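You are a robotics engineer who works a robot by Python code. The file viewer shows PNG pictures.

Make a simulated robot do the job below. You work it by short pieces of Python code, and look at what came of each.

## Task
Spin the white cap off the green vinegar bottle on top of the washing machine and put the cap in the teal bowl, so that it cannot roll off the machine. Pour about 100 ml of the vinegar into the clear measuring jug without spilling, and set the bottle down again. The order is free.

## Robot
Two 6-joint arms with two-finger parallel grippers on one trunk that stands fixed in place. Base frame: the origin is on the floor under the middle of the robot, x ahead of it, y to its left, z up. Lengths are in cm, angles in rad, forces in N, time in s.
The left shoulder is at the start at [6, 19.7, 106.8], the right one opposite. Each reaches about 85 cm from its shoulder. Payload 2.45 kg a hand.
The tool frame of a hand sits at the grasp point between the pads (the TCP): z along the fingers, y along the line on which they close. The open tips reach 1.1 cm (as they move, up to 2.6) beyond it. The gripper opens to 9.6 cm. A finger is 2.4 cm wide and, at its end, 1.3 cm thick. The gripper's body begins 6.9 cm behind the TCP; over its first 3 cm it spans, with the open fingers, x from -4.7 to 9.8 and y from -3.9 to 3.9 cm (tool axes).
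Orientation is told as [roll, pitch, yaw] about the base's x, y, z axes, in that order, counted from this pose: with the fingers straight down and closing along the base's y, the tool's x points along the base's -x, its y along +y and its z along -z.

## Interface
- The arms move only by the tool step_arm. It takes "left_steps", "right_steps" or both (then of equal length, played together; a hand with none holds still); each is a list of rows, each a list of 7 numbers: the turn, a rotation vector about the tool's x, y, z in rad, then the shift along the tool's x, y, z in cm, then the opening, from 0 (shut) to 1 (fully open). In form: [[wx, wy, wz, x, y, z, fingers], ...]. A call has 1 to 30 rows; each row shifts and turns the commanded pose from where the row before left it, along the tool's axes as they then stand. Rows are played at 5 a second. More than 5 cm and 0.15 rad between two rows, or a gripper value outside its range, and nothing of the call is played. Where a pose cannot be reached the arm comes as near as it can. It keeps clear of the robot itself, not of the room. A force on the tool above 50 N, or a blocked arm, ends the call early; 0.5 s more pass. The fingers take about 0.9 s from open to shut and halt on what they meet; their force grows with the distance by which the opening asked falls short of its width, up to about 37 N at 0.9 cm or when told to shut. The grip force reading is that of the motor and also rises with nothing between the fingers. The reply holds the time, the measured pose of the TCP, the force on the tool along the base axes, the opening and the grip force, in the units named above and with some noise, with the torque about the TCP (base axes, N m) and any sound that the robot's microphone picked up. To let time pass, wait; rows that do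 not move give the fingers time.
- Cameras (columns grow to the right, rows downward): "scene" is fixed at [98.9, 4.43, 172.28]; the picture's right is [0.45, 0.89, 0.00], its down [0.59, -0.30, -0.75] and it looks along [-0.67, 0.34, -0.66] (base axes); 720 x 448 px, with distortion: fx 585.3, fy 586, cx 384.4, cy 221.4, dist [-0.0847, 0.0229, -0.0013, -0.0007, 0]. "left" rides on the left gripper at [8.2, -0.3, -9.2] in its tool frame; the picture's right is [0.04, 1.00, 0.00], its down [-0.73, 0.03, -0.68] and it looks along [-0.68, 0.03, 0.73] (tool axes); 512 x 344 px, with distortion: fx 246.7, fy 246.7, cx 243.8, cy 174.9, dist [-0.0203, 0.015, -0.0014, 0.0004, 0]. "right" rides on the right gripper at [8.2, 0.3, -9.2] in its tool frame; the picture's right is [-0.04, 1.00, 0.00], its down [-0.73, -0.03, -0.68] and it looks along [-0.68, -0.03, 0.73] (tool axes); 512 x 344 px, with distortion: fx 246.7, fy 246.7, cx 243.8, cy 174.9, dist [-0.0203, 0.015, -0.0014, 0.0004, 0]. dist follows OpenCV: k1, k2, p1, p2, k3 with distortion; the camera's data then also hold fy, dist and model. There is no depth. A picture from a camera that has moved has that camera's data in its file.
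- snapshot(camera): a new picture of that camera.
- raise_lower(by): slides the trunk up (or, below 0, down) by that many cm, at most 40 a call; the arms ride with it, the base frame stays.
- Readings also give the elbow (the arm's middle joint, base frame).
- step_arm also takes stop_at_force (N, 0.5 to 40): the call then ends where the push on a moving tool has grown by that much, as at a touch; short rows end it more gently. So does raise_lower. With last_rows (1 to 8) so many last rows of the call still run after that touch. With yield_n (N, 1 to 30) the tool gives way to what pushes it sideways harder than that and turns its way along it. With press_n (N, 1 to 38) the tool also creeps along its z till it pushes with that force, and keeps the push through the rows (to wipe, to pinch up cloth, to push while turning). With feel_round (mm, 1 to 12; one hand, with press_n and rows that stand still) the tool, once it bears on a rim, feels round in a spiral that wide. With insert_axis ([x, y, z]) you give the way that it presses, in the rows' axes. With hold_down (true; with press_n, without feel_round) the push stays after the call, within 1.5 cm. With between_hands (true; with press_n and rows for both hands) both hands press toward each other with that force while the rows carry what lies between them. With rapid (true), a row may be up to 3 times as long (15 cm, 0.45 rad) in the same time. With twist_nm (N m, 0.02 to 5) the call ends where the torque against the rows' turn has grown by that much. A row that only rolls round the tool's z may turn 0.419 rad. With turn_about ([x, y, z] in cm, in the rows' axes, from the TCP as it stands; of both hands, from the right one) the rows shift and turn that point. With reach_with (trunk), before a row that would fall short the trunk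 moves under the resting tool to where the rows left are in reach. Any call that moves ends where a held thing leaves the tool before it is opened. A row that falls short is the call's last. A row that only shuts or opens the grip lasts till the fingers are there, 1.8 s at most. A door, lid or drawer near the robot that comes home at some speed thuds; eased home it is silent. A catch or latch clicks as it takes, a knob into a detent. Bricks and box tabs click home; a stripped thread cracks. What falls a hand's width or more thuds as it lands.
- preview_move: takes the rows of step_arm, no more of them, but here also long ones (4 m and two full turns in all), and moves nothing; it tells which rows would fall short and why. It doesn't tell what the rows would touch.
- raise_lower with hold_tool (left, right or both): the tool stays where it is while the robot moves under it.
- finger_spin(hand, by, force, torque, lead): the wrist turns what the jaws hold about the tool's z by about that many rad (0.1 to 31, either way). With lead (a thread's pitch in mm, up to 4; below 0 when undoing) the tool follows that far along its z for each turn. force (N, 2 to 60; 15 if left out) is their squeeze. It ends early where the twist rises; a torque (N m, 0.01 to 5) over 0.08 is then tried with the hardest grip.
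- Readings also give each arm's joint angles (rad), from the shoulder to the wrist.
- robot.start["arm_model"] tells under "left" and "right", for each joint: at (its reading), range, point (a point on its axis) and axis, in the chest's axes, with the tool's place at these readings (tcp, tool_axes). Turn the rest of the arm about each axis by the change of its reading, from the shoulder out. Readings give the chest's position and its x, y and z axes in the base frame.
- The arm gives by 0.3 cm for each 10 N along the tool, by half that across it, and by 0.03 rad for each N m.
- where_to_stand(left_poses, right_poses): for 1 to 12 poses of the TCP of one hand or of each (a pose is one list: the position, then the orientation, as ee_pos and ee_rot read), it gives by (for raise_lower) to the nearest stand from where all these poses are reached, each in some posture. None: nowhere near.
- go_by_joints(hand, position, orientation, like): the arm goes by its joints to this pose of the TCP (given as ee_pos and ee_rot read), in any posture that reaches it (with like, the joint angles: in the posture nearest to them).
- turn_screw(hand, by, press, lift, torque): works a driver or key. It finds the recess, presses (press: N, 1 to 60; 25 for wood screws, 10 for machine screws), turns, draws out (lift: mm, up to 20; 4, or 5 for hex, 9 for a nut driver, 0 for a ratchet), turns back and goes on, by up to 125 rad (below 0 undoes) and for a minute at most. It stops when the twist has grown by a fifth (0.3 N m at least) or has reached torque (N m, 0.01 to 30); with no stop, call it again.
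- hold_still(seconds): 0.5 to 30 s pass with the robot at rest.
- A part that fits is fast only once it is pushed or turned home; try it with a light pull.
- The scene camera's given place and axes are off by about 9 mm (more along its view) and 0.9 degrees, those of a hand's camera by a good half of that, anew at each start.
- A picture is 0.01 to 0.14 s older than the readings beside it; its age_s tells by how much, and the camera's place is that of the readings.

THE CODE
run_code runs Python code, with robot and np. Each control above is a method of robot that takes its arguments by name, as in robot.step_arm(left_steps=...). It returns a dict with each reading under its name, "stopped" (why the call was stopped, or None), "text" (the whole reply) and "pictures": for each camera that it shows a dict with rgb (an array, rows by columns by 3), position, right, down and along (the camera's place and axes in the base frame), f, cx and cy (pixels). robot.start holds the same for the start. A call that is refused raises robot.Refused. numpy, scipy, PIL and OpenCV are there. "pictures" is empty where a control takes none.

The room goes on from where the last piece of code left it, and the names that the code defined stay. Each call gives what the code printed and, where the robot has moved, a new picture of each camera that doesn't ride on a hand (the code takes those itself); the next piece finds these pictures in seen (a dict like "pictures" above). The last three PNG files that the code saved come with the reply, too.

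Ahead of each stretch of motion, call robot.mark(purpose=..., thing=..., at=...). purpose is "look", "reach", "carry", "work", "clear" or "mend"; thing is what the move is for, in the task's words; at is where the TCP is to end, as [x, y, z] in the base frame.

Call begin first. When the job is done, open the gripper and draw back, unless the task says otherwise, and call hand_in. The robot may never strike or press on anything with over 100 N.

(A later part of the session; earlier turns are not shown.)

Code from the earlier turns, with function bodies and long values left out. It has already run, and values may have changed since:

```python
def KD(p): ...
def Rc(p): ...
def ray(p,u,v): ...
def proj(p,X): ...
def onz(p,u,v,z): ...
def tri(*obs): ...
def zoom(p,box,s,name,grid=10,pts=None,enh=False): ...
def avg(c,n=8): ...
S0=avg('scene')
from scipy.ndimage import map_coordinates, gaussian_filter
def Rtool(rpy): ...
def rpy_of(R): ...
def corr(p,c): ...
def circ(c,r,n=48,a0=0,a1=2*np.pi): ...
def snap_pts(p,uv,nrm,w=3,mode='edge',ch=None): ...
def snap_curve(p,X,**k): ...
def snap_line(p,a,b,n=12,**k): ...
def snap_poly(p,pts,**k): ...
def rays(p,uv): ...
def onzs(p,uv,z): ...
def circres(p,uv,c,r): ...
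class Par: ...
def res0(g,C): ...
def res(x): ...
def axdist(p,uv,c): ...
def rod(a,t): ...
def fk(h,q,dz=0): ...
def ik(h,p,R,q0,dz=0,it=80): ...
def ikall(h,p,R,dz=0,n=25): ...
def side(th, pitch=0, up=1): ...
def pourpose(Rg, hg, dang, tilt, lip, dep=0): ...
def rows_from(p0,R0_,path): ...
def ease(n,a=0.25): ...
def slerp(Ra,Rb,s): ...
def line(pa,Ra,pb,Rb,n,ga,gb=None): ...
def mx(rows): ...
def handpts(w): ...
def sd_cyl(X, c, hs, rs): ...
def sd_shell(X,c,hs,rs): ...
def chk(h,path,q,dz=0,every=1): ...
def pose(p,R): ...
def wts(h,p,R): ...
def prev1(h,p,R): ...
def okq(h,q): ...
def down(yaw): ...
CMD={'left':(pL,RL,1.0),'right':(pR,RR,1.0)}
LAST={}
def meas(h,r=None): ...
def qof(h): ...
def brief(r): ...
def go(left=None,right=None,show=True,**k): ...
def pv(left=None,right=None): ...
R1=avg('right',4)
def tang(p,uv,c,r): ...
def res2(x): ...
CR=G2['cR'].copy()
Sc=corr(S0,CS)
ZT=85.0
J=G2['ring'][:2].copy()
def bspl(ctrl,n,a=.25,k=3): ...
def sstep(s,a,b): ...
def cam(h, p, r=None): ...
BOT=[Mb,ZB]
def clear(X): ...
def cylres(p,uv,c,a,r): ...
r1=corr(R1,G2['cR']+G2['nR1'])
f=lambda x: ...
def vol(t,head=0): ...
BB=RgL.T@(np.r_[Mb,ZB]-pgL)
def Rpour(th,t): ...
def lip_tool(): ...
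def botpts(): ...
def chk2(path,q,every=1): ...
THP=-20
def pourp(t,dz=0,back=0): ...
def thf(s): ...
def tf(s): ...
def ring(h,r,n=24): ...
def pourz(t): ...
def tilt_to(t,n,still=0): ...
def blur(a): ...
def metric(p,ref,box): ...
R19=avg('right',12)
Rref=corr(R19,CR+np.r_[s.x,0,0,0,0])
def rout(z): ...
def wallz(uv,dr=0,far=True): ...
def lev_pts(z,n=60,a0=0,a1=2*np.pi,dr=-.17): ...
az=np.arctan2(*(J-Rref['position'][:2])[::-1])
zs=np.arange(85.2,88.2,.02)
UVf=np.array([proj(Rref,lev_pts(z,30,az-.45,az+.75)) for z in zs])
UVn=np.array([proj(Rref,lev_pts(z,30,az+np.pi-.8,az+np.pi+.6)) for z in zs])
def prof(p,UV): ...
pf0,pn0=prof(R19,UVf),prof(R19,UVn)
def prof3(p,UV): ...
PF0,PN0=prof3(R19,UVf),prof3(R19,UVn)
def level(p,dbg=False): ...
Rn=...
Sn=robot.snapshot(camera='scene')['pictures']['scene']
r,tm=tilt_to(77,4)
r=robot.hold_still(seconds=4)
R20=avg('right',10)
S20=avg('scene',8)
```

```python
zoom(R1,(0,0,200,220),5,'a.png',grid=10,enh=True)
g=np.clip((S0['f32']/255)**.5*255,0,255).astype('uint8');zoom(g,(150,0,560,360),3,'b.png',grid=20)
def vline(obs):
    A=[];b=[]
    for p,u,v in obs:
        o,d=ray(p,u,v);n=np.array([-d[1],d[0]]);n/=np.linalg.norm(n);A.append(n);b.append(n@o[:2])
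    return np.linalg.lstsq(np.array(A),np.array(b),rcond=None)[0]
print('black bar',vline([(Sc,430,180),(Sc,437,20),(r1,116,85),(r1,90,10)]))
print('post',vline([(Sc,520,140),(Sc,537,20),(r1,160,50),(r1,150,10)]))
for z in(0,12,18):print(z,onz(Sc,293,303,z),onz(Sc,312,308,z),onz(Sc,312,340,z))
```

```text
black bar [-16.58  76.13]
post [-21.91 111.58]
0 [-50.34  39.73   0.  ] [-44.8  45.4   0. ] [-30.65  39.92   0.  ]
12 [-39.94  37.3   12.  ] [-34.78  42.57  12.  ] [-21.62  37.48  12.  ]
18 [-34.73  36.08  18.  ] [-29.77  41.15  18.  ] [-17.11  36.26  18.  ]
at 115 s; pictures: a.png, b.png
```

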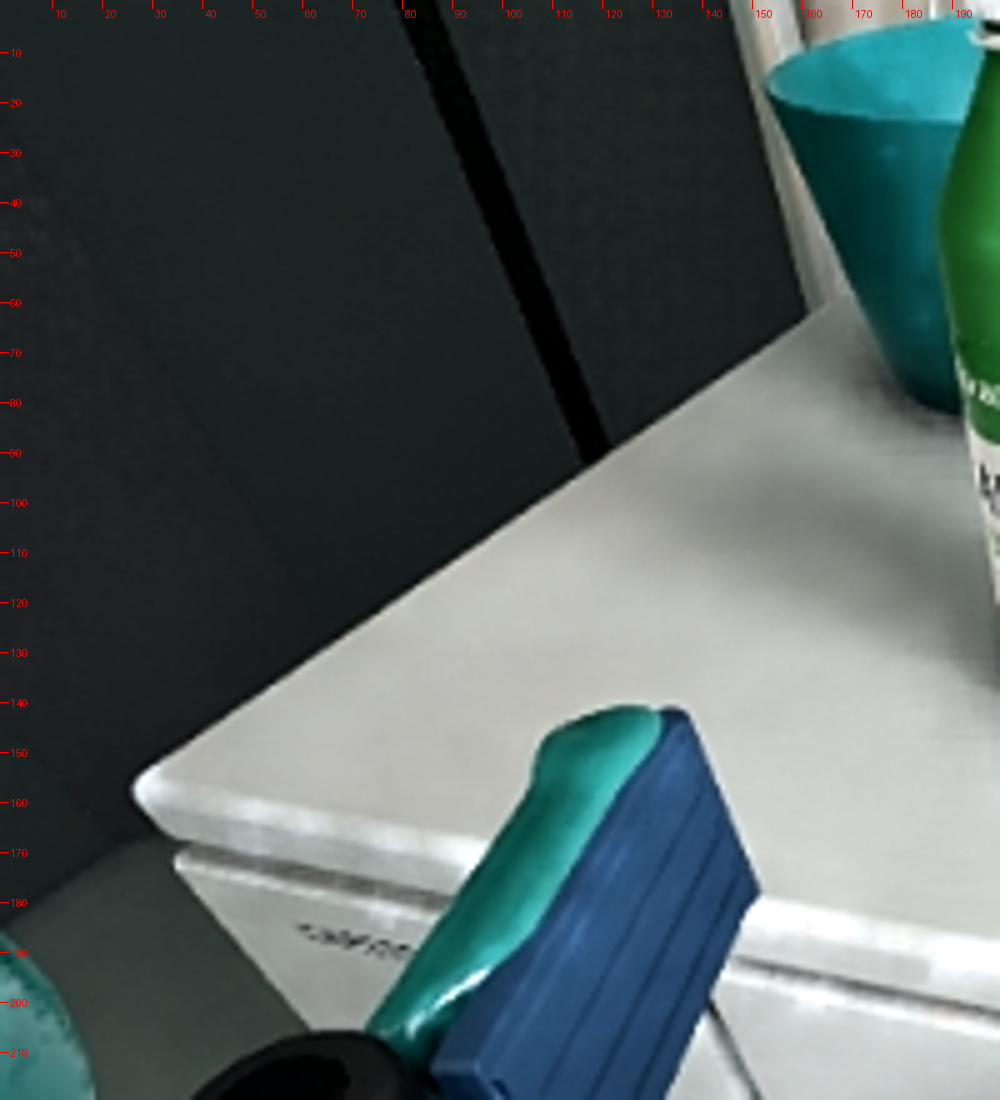

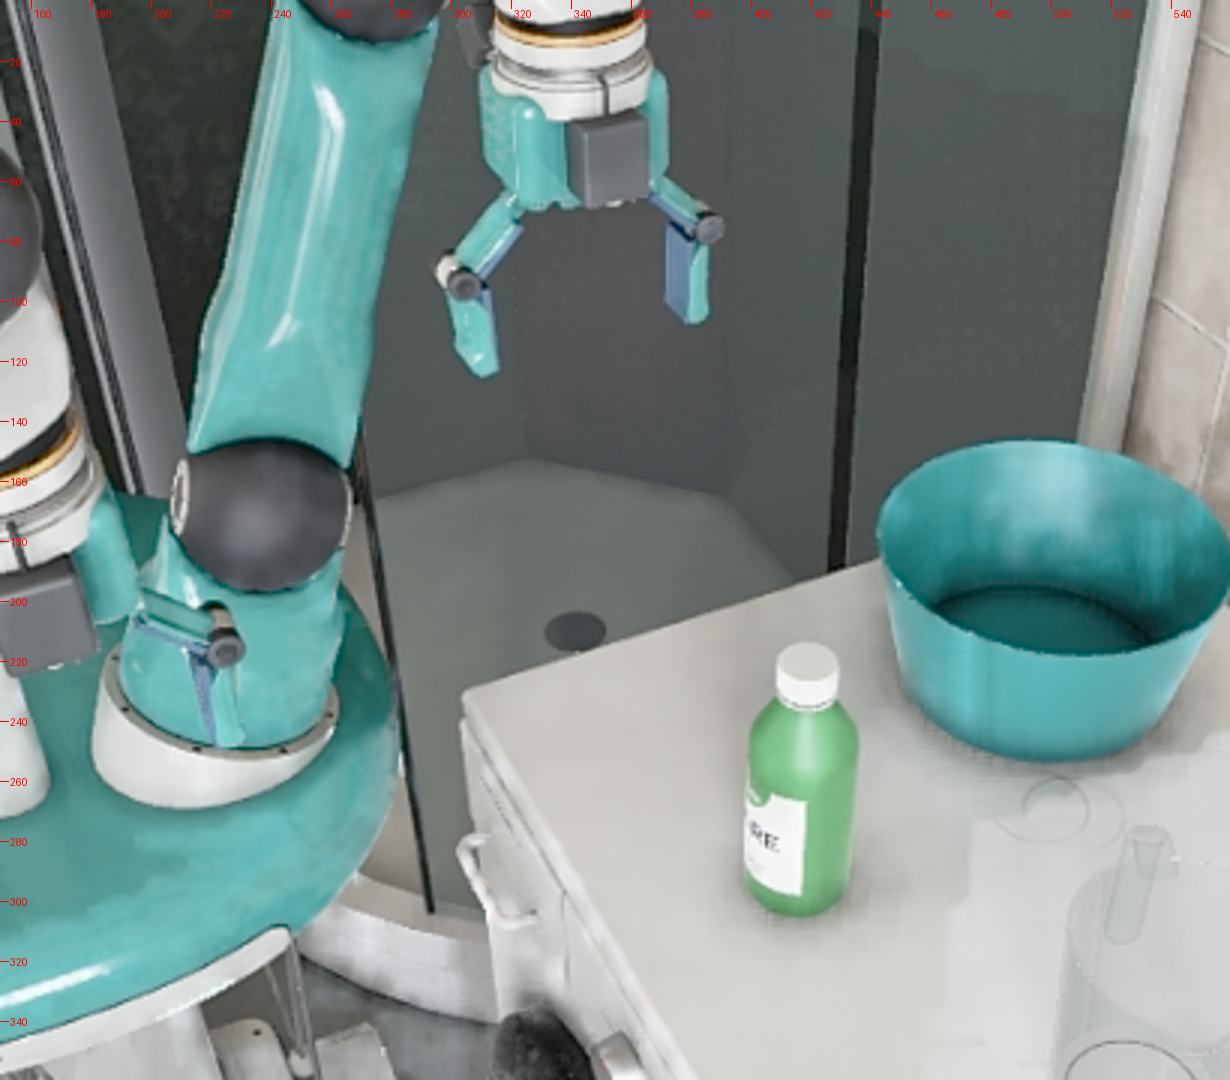

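```python
THS=-9
Rs=Rpour(THS,0);Bs=np.array([32.0,44.4]);ps=np.r_[Bs,ZT+1.0]-Rs@BB
p0=CMD['left'][0];print(p0,ps)
X,e=bspl([p0,p0+[-.3,-.6,-.6],[47,40.8,99.5],[39,42,95.5],ps+[.8,-.3,1.5],ps],29,.3)
pathS=[(x_,Rpour(THP+(THS-THP)*sstep(s,0.05,.6),77*(1-np.sin(np.pi/2*np.clip(s/.8,0,1)))**1.3),0.) for x_,s in zip(X,e)]
chk2(pathS,qof('left'),2);pv(pathS)
pe2=ps-[0,0,.8]
X,e=bspl([pe2,pe2-4*Rs[:,2],pe2-8*Rs[:,2]+[0,0,1],pe2-10*Rs[:,2]+[0,-1,9]],12,.3)
pathC=[(x_,Rs,1.0) for x_ in X]
BOT[:]=[Bs,ZT];chk('left',pathC,[1.4,.5,2.4,1.6,1.4,0],every=2);pv(pathS[2::3]+[pathS[-1]]+pathC)
```

```text
[ 50.38  41.99 103.17] [31.64 44.46 92.35]
0 [ 50.4  41.9 103.1] tilt 76 lip [ 55.   53.5 104.6] [0.91 0.5  1.92 1.57 1.29 1.77] 0.0 H {'mach': 12.4, 'jug': 2.4, 'bowl': 5.1, 'rh': 16.4} B {'mach': 13.4, 'jug': 1.8, 'rh': 11.4}
2 [ 50.1  41.7 102.8] tilt 72 lip [ 54.7  53.1 105.2] [0.91 0.49 1.94 1.57 1.28 1.68] 0.0 H {'mach': 12.1, 'jug': 3.0, 'bowl': 5.1, 'rh': 15.8} B {'mach': 12.6, 'jug': 2.1, 'rh': 10.9}
4 [ 49.4  41.4 102. ] tilt 63 lip [ 53.8  52.4 106.3] [0.92 0.48 1.97 1.57 1.26 1.51] 0.0 H {'mach': 11.6, 'jug': 4.1, 'bowl': 4.9, 'rh': 14.5} B {'mach': 11.2, 'jug': 2.5, 'rh': 10.1}
6 [ 48.3  41.2 101. ] tilt 51 lip [ 52.2  51.1 107.7] [0.93 0.47 2.04 1.59 1.23 1.25] 0.0 H {'mach': 10.8, 'jug': 5.0, 'bowl': 4.8, 'rh': 13.0} B {'mach': 9.5, 'jug': 3.4, 'rh': 9.9}
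8 [46.7 41.1 99.8] tilt 37 lip [ 49.6  49.2 108.9] [0.96 0.44 2.13 1.65 1.2  0.9 ] 0.0 H {'mach': 9.7, 'jug': 5.3, 'bowl': 5.1, 'rh': 12.0} B {'mach': 7.7, 'jug': 4.7, 'rh': 10.5}
10 [44.9 41.2 98.6] tilt 23 lip [ 46.8  47.2 109.4] [1.   0.43 2.23 1.73 1.19 0.56] 0.0 H {'mach': 8.9, 'jug': 5.9, 'bowl': 5.9, 'rh': 12.1} B {'mach': 6.5, 'jug': 6.2, 'rh': 12.2}
12 [42.9 41.5 97.6] tilt 13 lip [ 44.1  45.6 109.3] [1.05 0.43 2.32 1.81 1.21 0.28] 0.0 H {'mach': 8.3, 'jug': 6.9, 'bowl': 7.0, 'rh': 12.7} B {'mach': 5.6, 'jug': 7.8, 'rh': 13.9}
14 [40.9 41.8 96.6] tilt 6 lip [ 41.7  44.5 108.9] [1.1  0.44 2.38 1.83 1.25 0.08] 0.0 H {'mach': 7.8, 'jug': 8.3, 'bowl': 8.0, 'rh': 13.7} B {'mach': 5.0, 'jug': 9.2, 'rh': 15.2}
16 [38.9 42.3 95.8] tilt 2 lip [ 39.6  44.1 108.2] [ 1.17  0.45  2.41  1.8   1.28 -0.04] 0.0 H {'mach': 7.3, 'jug': 9.8, 'bowl': 8.1, 'rh': 14.8} B {'mach': 4.4, 'jug': 10.7, 'rh': 16.3}
18 [36.9 42.8 95.1] tilt 0 lip [ 37.5  44.2 107.6] [ 1.25  0.47  2.41  1.74  1.3  -0.09] 0.0 H {'mach': 6.7, 'jug': 11.4, 'bowl': 7.8, 'rh': 16.2} B {'mach': 3.8, 'jug': 12.1, 'rh': 17.5}
20 [34.9 43.4 94.4] tilt 0 lip [ 35.5  44.8 106.9] [ 1.32  0.48  2.41  1.68  1.32 -0.1 ] 0.0 H {'mach': 6.0, 'jug': 13.0, 'bowl': 7.5, 'rh': 17.4} B {'mach': 3.1, 'jug': 13.6, 'rh': 18.7}
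22 [33.3 43.9 93.7] tilt 0 lip [ 33.9  45.3 106.2] [ 1.38  0.5   2.4   1.62  1.33 -0.11] 0.0 H {'mach': 5.3, 'jug': 13.7, 'bowl': 7.2, 'rh': 18.1} B {'mach': 2.4, 'jug': 14.7, 'rh': 19.4}
24 [32.3 44.2 93.1] tilt 0 lip [ 32.9  45.6 105.5] [ 1.41  0.53  2.38  1.59  1.34 -0.12] 0.0 H {'mach': 4.7, 'jug': 14.3, 'bowl': 7.2, 'rh': 18.7} B {'mach': 1.7, 'jug': 15.5, 'rh': 19.9}
26 [31.8 44.4 92.6] tilt 0 lip [ 32.4  45.8 105. ] [ 1.43  0.54  2.37  1.57  1.35 -0.13] 0.0 H {'mach': 4.1, 'jug': 14.7, 'bowl': 7.3, 'rh': 19.1} B {'mach': 1.2, 'jug': 15.8, 'rh': 20.2}
28 [31.6 44.5 92.4] tilt 0 lip [ 32.2  45.8 104.8] [ 1.44  0.55  2.37  1.57  1.35 -0.13] 0.0 H {'mach': 3.9, 'jug': 14.7, 'bowl': 7.3, 'rh': 19.2} B {'mach': 1.0, 'jug': 15.8, 'rh': 20.3}
[(np.float64(0.132), np.float64(1.11))] every row is in reach
0 [31.4 44.5 91.6] [ 1.45  0.58  2.36  1.56  1.35 -0.15] 0.0 {'mach': 3.2, 'bot': 1.5, 'jug': 14.6, 'bowl': 7.4, 'rh': 18.5}
2 [29.4 44.8 92.1] [ 1.51  0.56  2.36  1.49  1.36 -0.13] 0.0 {'mach': 3.7, 'bot': 1.6, 'jug': 16.2, 'bowl': 7.2, 'rh': 19.2}
4 [26.3 45.2 93.8] [ 1.62  0.5   2.37  1.39  1.4  -0.08] 0.0 {'mach': 5.4, 'bot': 3.1, 'jug': 18.8, 'bowl': 5.8, 'rh': 20.4}
6 [24.  45.3 96.7] [ 1.7   0.4   2.39  1.3   1.44 -0.  ] 0.0 {'mach': 8.3, 'bot': 4.8, 'jug': 20.8, 'bowl': 5.3, 'rh': 21.5}
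8 [ 22.5  45.2 100.1] [1.75 0.28 2.41 1.24 1.49 0.08] 0.0 {'mach': 11.6, 'bot': 6.2, 'jug': 22.3, 'bowl': 5.7, 'rh': 22.2}
10 [ 22.  45. 102.] [1.78 0.21 2.41 1.21 1.52 0.14] 0.0 {'mach': 13.6, 'bot': 7.1, 'jug': 23.1, 'bowl': 6.9, 'rh': 22.6}
11 [ 21.9  45.  102.3] [1.78 0.21 2.41 1.21 1.53 0.15] 0.0 {'mach': 13.9, 'bot': 7.2, 'jug': 23.2, 'bowl': 7.1, 'rh': 22.6}
[(np.float64(0.37), np.float64(3.32))] every row is in reach
at 115 s; pictures: scene
```

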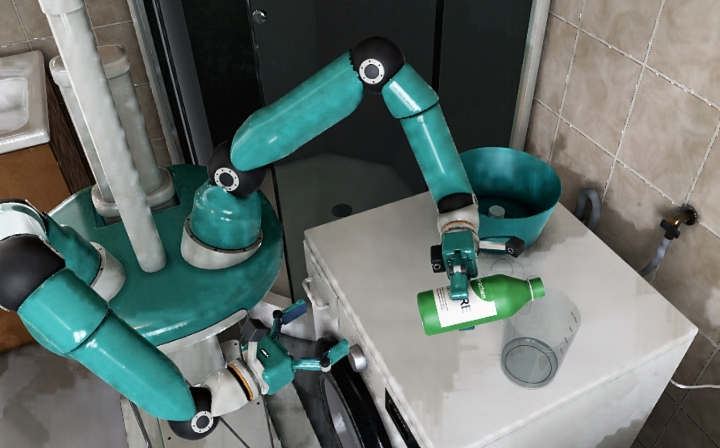

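```python
robot.mark(purpose='carry',thing='vinegar bottle',at=list(map(float,ps-[0,0,.9])))
r=go(pathS)
if r['stopped'] is None:
    r=go([(ps-[0,0,d],Rs,0.) for d in(.3,.5,.65,.8,.95,1.1,1.25,1.4,1.55)],stop_at_force=2.5)
L21=avg('left',3);R21=avg('right',4);S21=avg('scene',4)
zoom(R21,(140,0,290,160),6,'a.png',grid=10,pts=proj(corr(R21,CR),np.vstack([circ(np.r_[Bs,ZT+h],r_,24) for h,r_ in((.6,3.3),(12.9,3.35))])));zoom(L21,(0,0,512,344),2,'b.png',grid=20)
```

```text
t 120.7 stopped None
left [31.76 44.47 92.18] err [ 0.12  0.01 -0.17] [-1. -4.  1.] F [0.3, 0.3, -2.2] T [-0.01, 0.01, 0.0] w 6.54 36.0 q [1.438, 0.552, 0.0, 2.365, 1.564, 1.351, -0.124]
right [41.9  21.55 98.84] err [-0.11 -0.04 -0.01] [ 4. -2.  2.] F [-0.1, 0.1, 0.4] T [-0.01, 0.0, 0.01] w 9.58 0.1 q [-0.365, 1.126, 0.0, 1.66, 1.511, 1.237, 0.475]
{"left joints allow a turn about the tool's z of": [2.793, -3.142], 'trunk travel left (down, up)': [-54.3, 4.7]}
t 122.4 stopped stopped in row 6 (left hand): the force on the tool changed by as much as was asked; the commanded pose now lies on the row's line, as far along as the tool got
left [31.62 44.57 91.6 ] err [-0.02  0.11  0.8 ] [-2. -3. -2.] F [-0.6, 0.1, -1.5] T [0.01, -0.01, -0.01] w 6.54 36.3 q [1.44, 0.574, 0.0, 2.356, 1.564, 1.353, -0.136]
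right [41.89 21.54 98.83] err [-0.12 -0.05 -0.02] [ 6. -3.  4.] F [0.7, -0.2, 0.0] T [-0.02, -0.04, -0.03] w 9.58 0.1 q [-0.365, 1.126, 0.0, 1.66, 1.511, 1.237, 0.475]
{"left joints allow a turn about the tool's z of": [2.793, -3.142], 'trunk travel left (down, up)': [-54.3, 4.7], 'stopped in row 6 (left hand)': "the force on the tool changed by as much as was asked; the commanded pose now lies on the row's line, as far along as the tool got"}
at 122 s; pictures: scene, a.png, b.png
```

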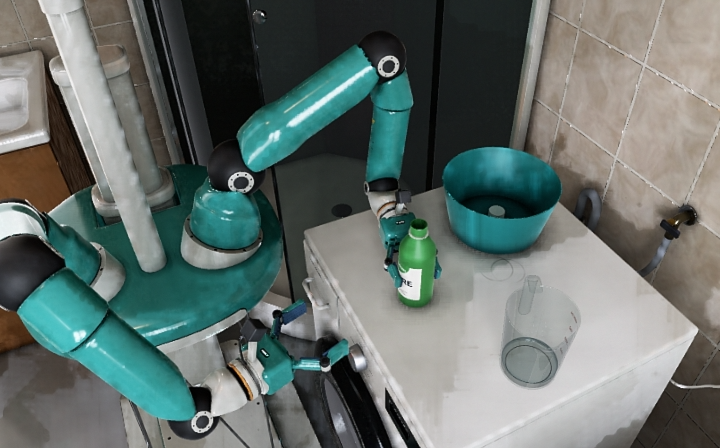

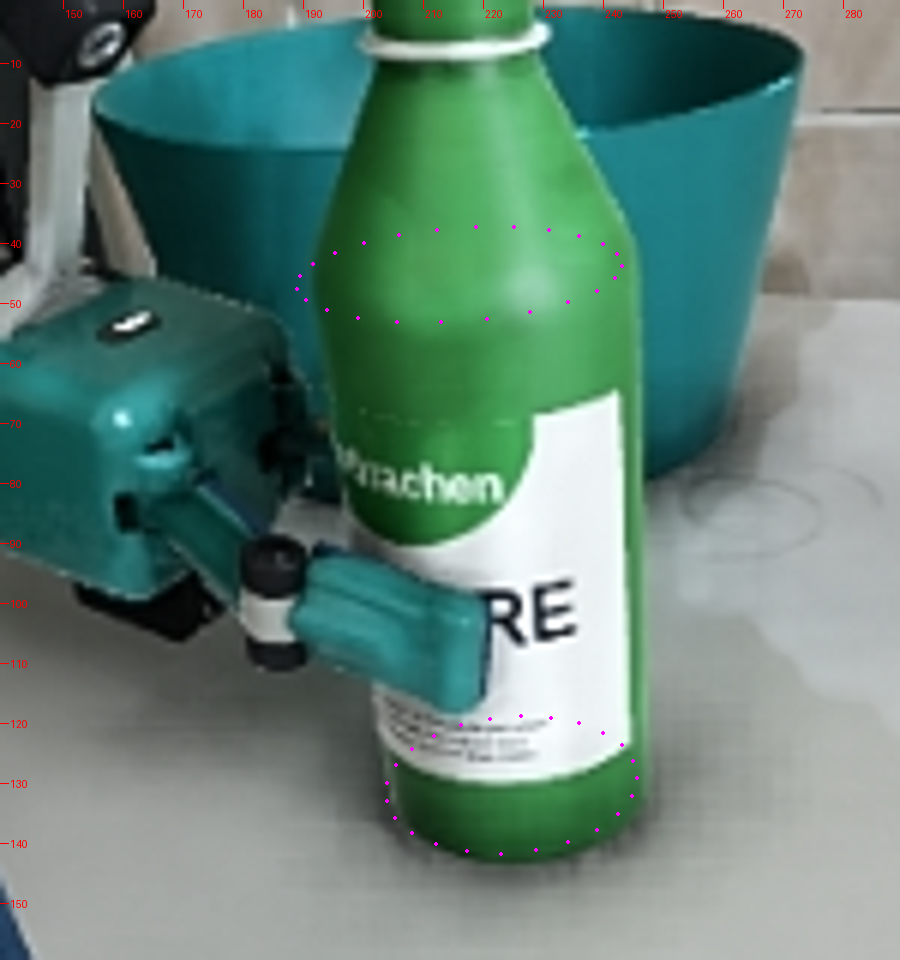

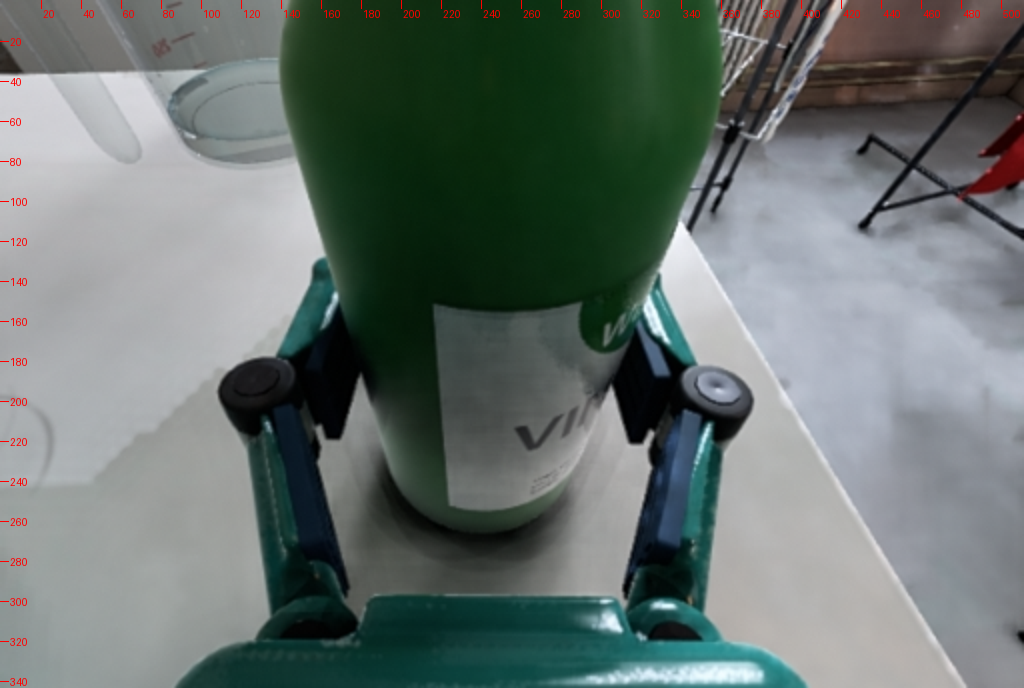

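```python
x,R=meas('left');CMD['left']=(np.r_[ps[:2],91.6],Rs,0.0)
pe2=CMD['left'][0]-[0,0,.06]
X,e=bspl([pe2,pe2-4*Rs[:,2],pe2-8.5*Rs[:,2]+[0,0,1],pe2-11*Rs[:,2]+[0,-1,11]],13,.3)
pathC=[(x_,Rs,1.0) for x_ in X]
robot.mark(purpose='clear',thing='vinegar bottle',at=list(map(float,X[-1])))
r=go([(pe2,Rs,0.62),(pe2,Rs,1.0),(pe2,Rs,1.0),(pe2,Rs,1.0)])
if r['left_grip_width']>8.5:
    pv(pathC);r=go(pathC)
L22=avg('left',4);R22=avg('right',8);S22=avg('scene',8)
print(level(R22))
zoom(S22,(280,130,720,448),3,'a.png',grid=0);zoom(R22,(0,0,512,344),3,'b.png',grid=0);zoom(L22,(0,0,512,344),2,'c.png',grid=0)
```

```text
t 124.0 stopped None
left [31.5  44.5  91.37] err [-0.14  0.04 -0.17] [-2. -2. -3.] F [0.9, -0.5, 0.3] T [0.02, 0.0, -0.03] w 9.62 0.0 q [1.442, 0.581, 0.0, 2.351, 1.562, 1.354, -0.138]
right [41.89 21.53 98.85] err [-0.12 -0.06  0.  ] [ 5. -3.  2.] F [-0.6, 0.0, -0.9] T [0.02, 0.01, -0.01] w 9.58 0.0 q [-0.365, 1.126, 0.0, 1.66, 1.511, 1.237, 0.475]
{"left joints allow a turn about the tool's z of": [2.793, -3.142], 'trunk travel left (down, up)': [-54.3, 4.7]}
[(np.float64(0.0), np.float64(1.98))] every row is in reach
t 127.0 stopped None
left [ 20.94  45.22 104.33] err [-0.    0.07 -0.12] [-1. -2.  2.] F [0.7, 0.6, 0.2] T [0.02, 0.03, 0.0] w 9.62 0.1 q [1.819, 0.14, 0.0, 2.395, 1.173, 1.58, 0.215]
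right [41.89 21.54 98.85] err [-0.12 -0.05  0.  ] [ 6. -3.  3.] F [-0.3, -0.3, -0.9] T [0.0, 0.0, 0.04] w 9.58 0.1 q [-0.365, 1.126, 0.0, 1.66, 1.511, 1.237, 0.475]
{"left joints allow a turn about the tool's z of": [3.142, -2.793], 'trunk travel left (down, up)': [-54.3, 4.7]}
(86.84, 87.16, 100, 124)
at 127 s; pictures: scene, a.png, b.png, c.png
```

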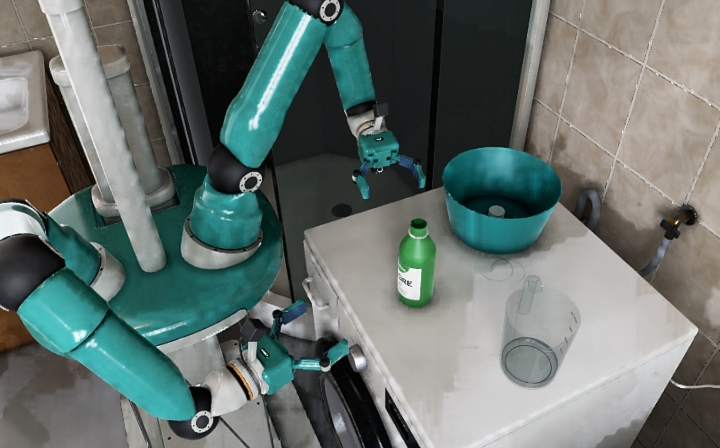

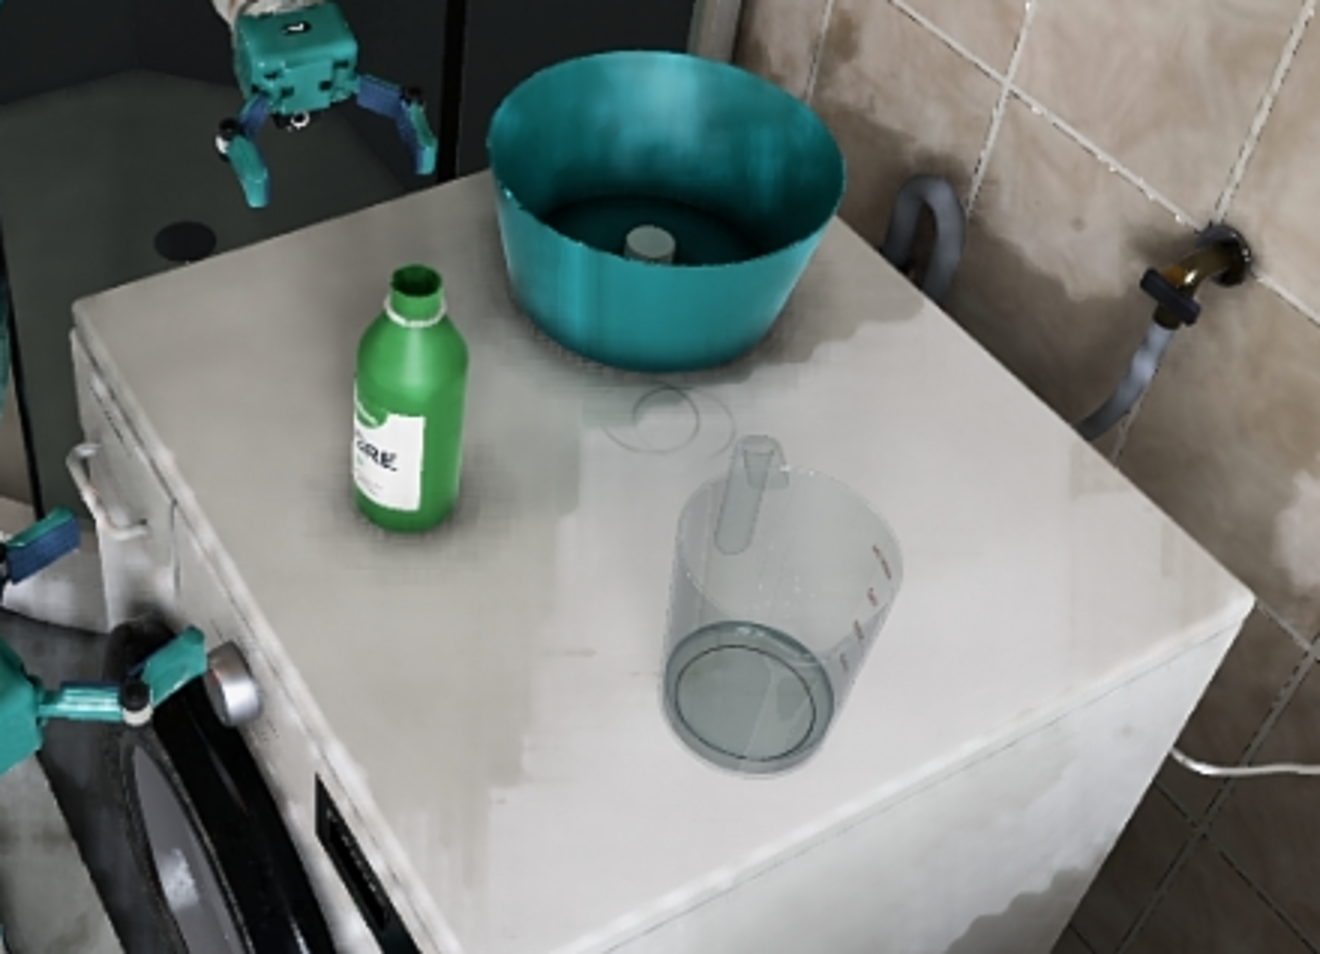

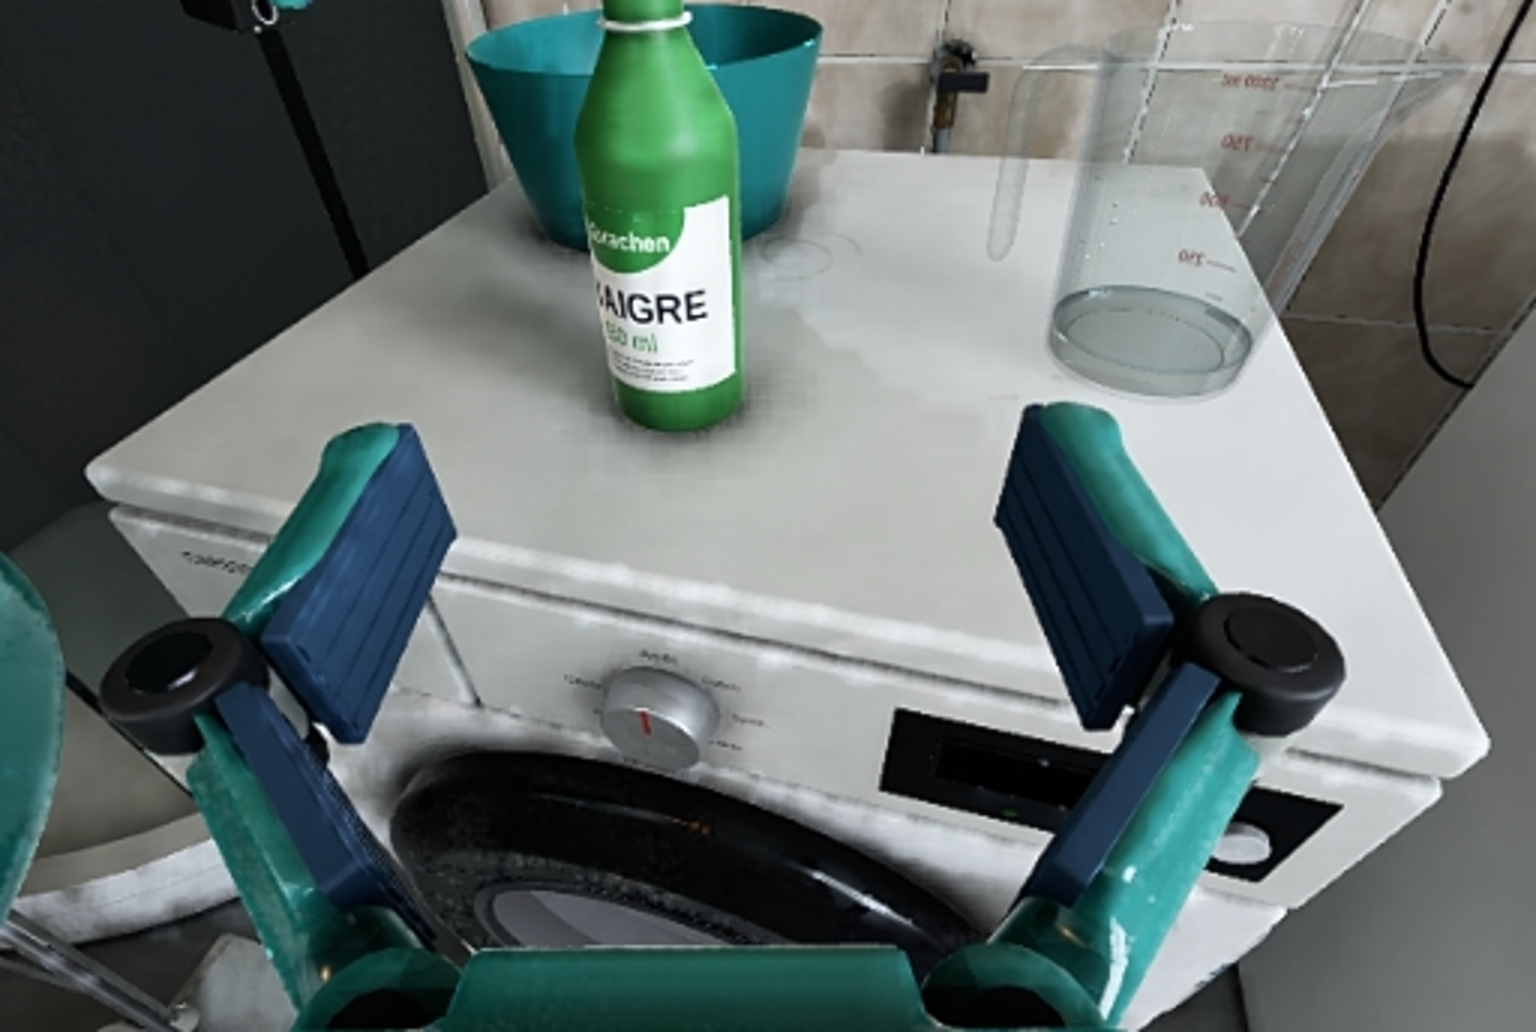

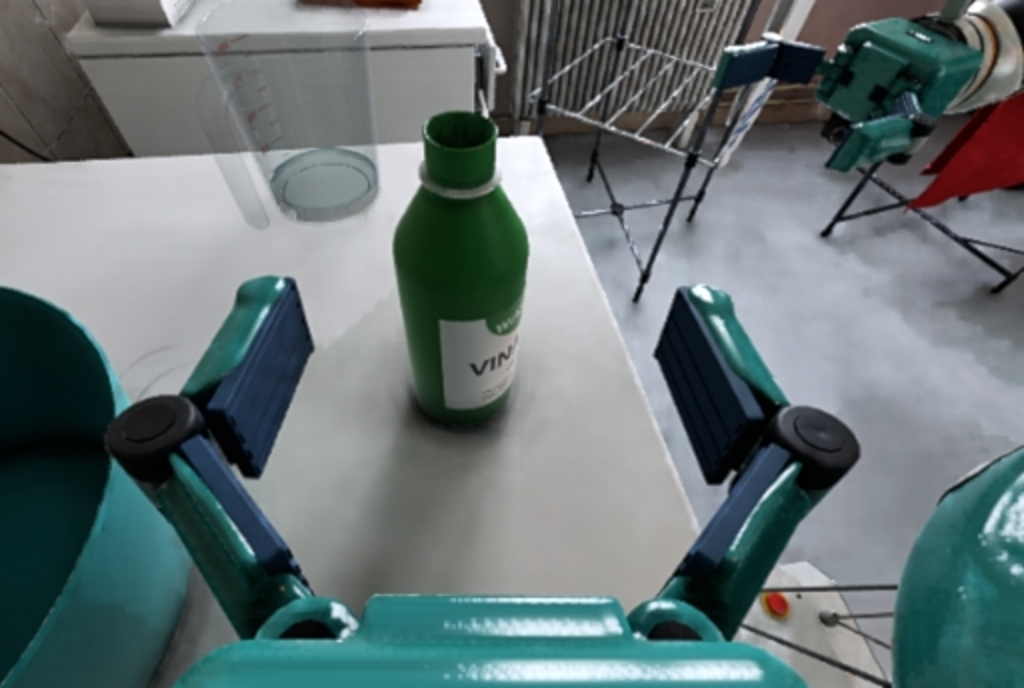

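Request:
hand_in()

```text
Handed in.
```

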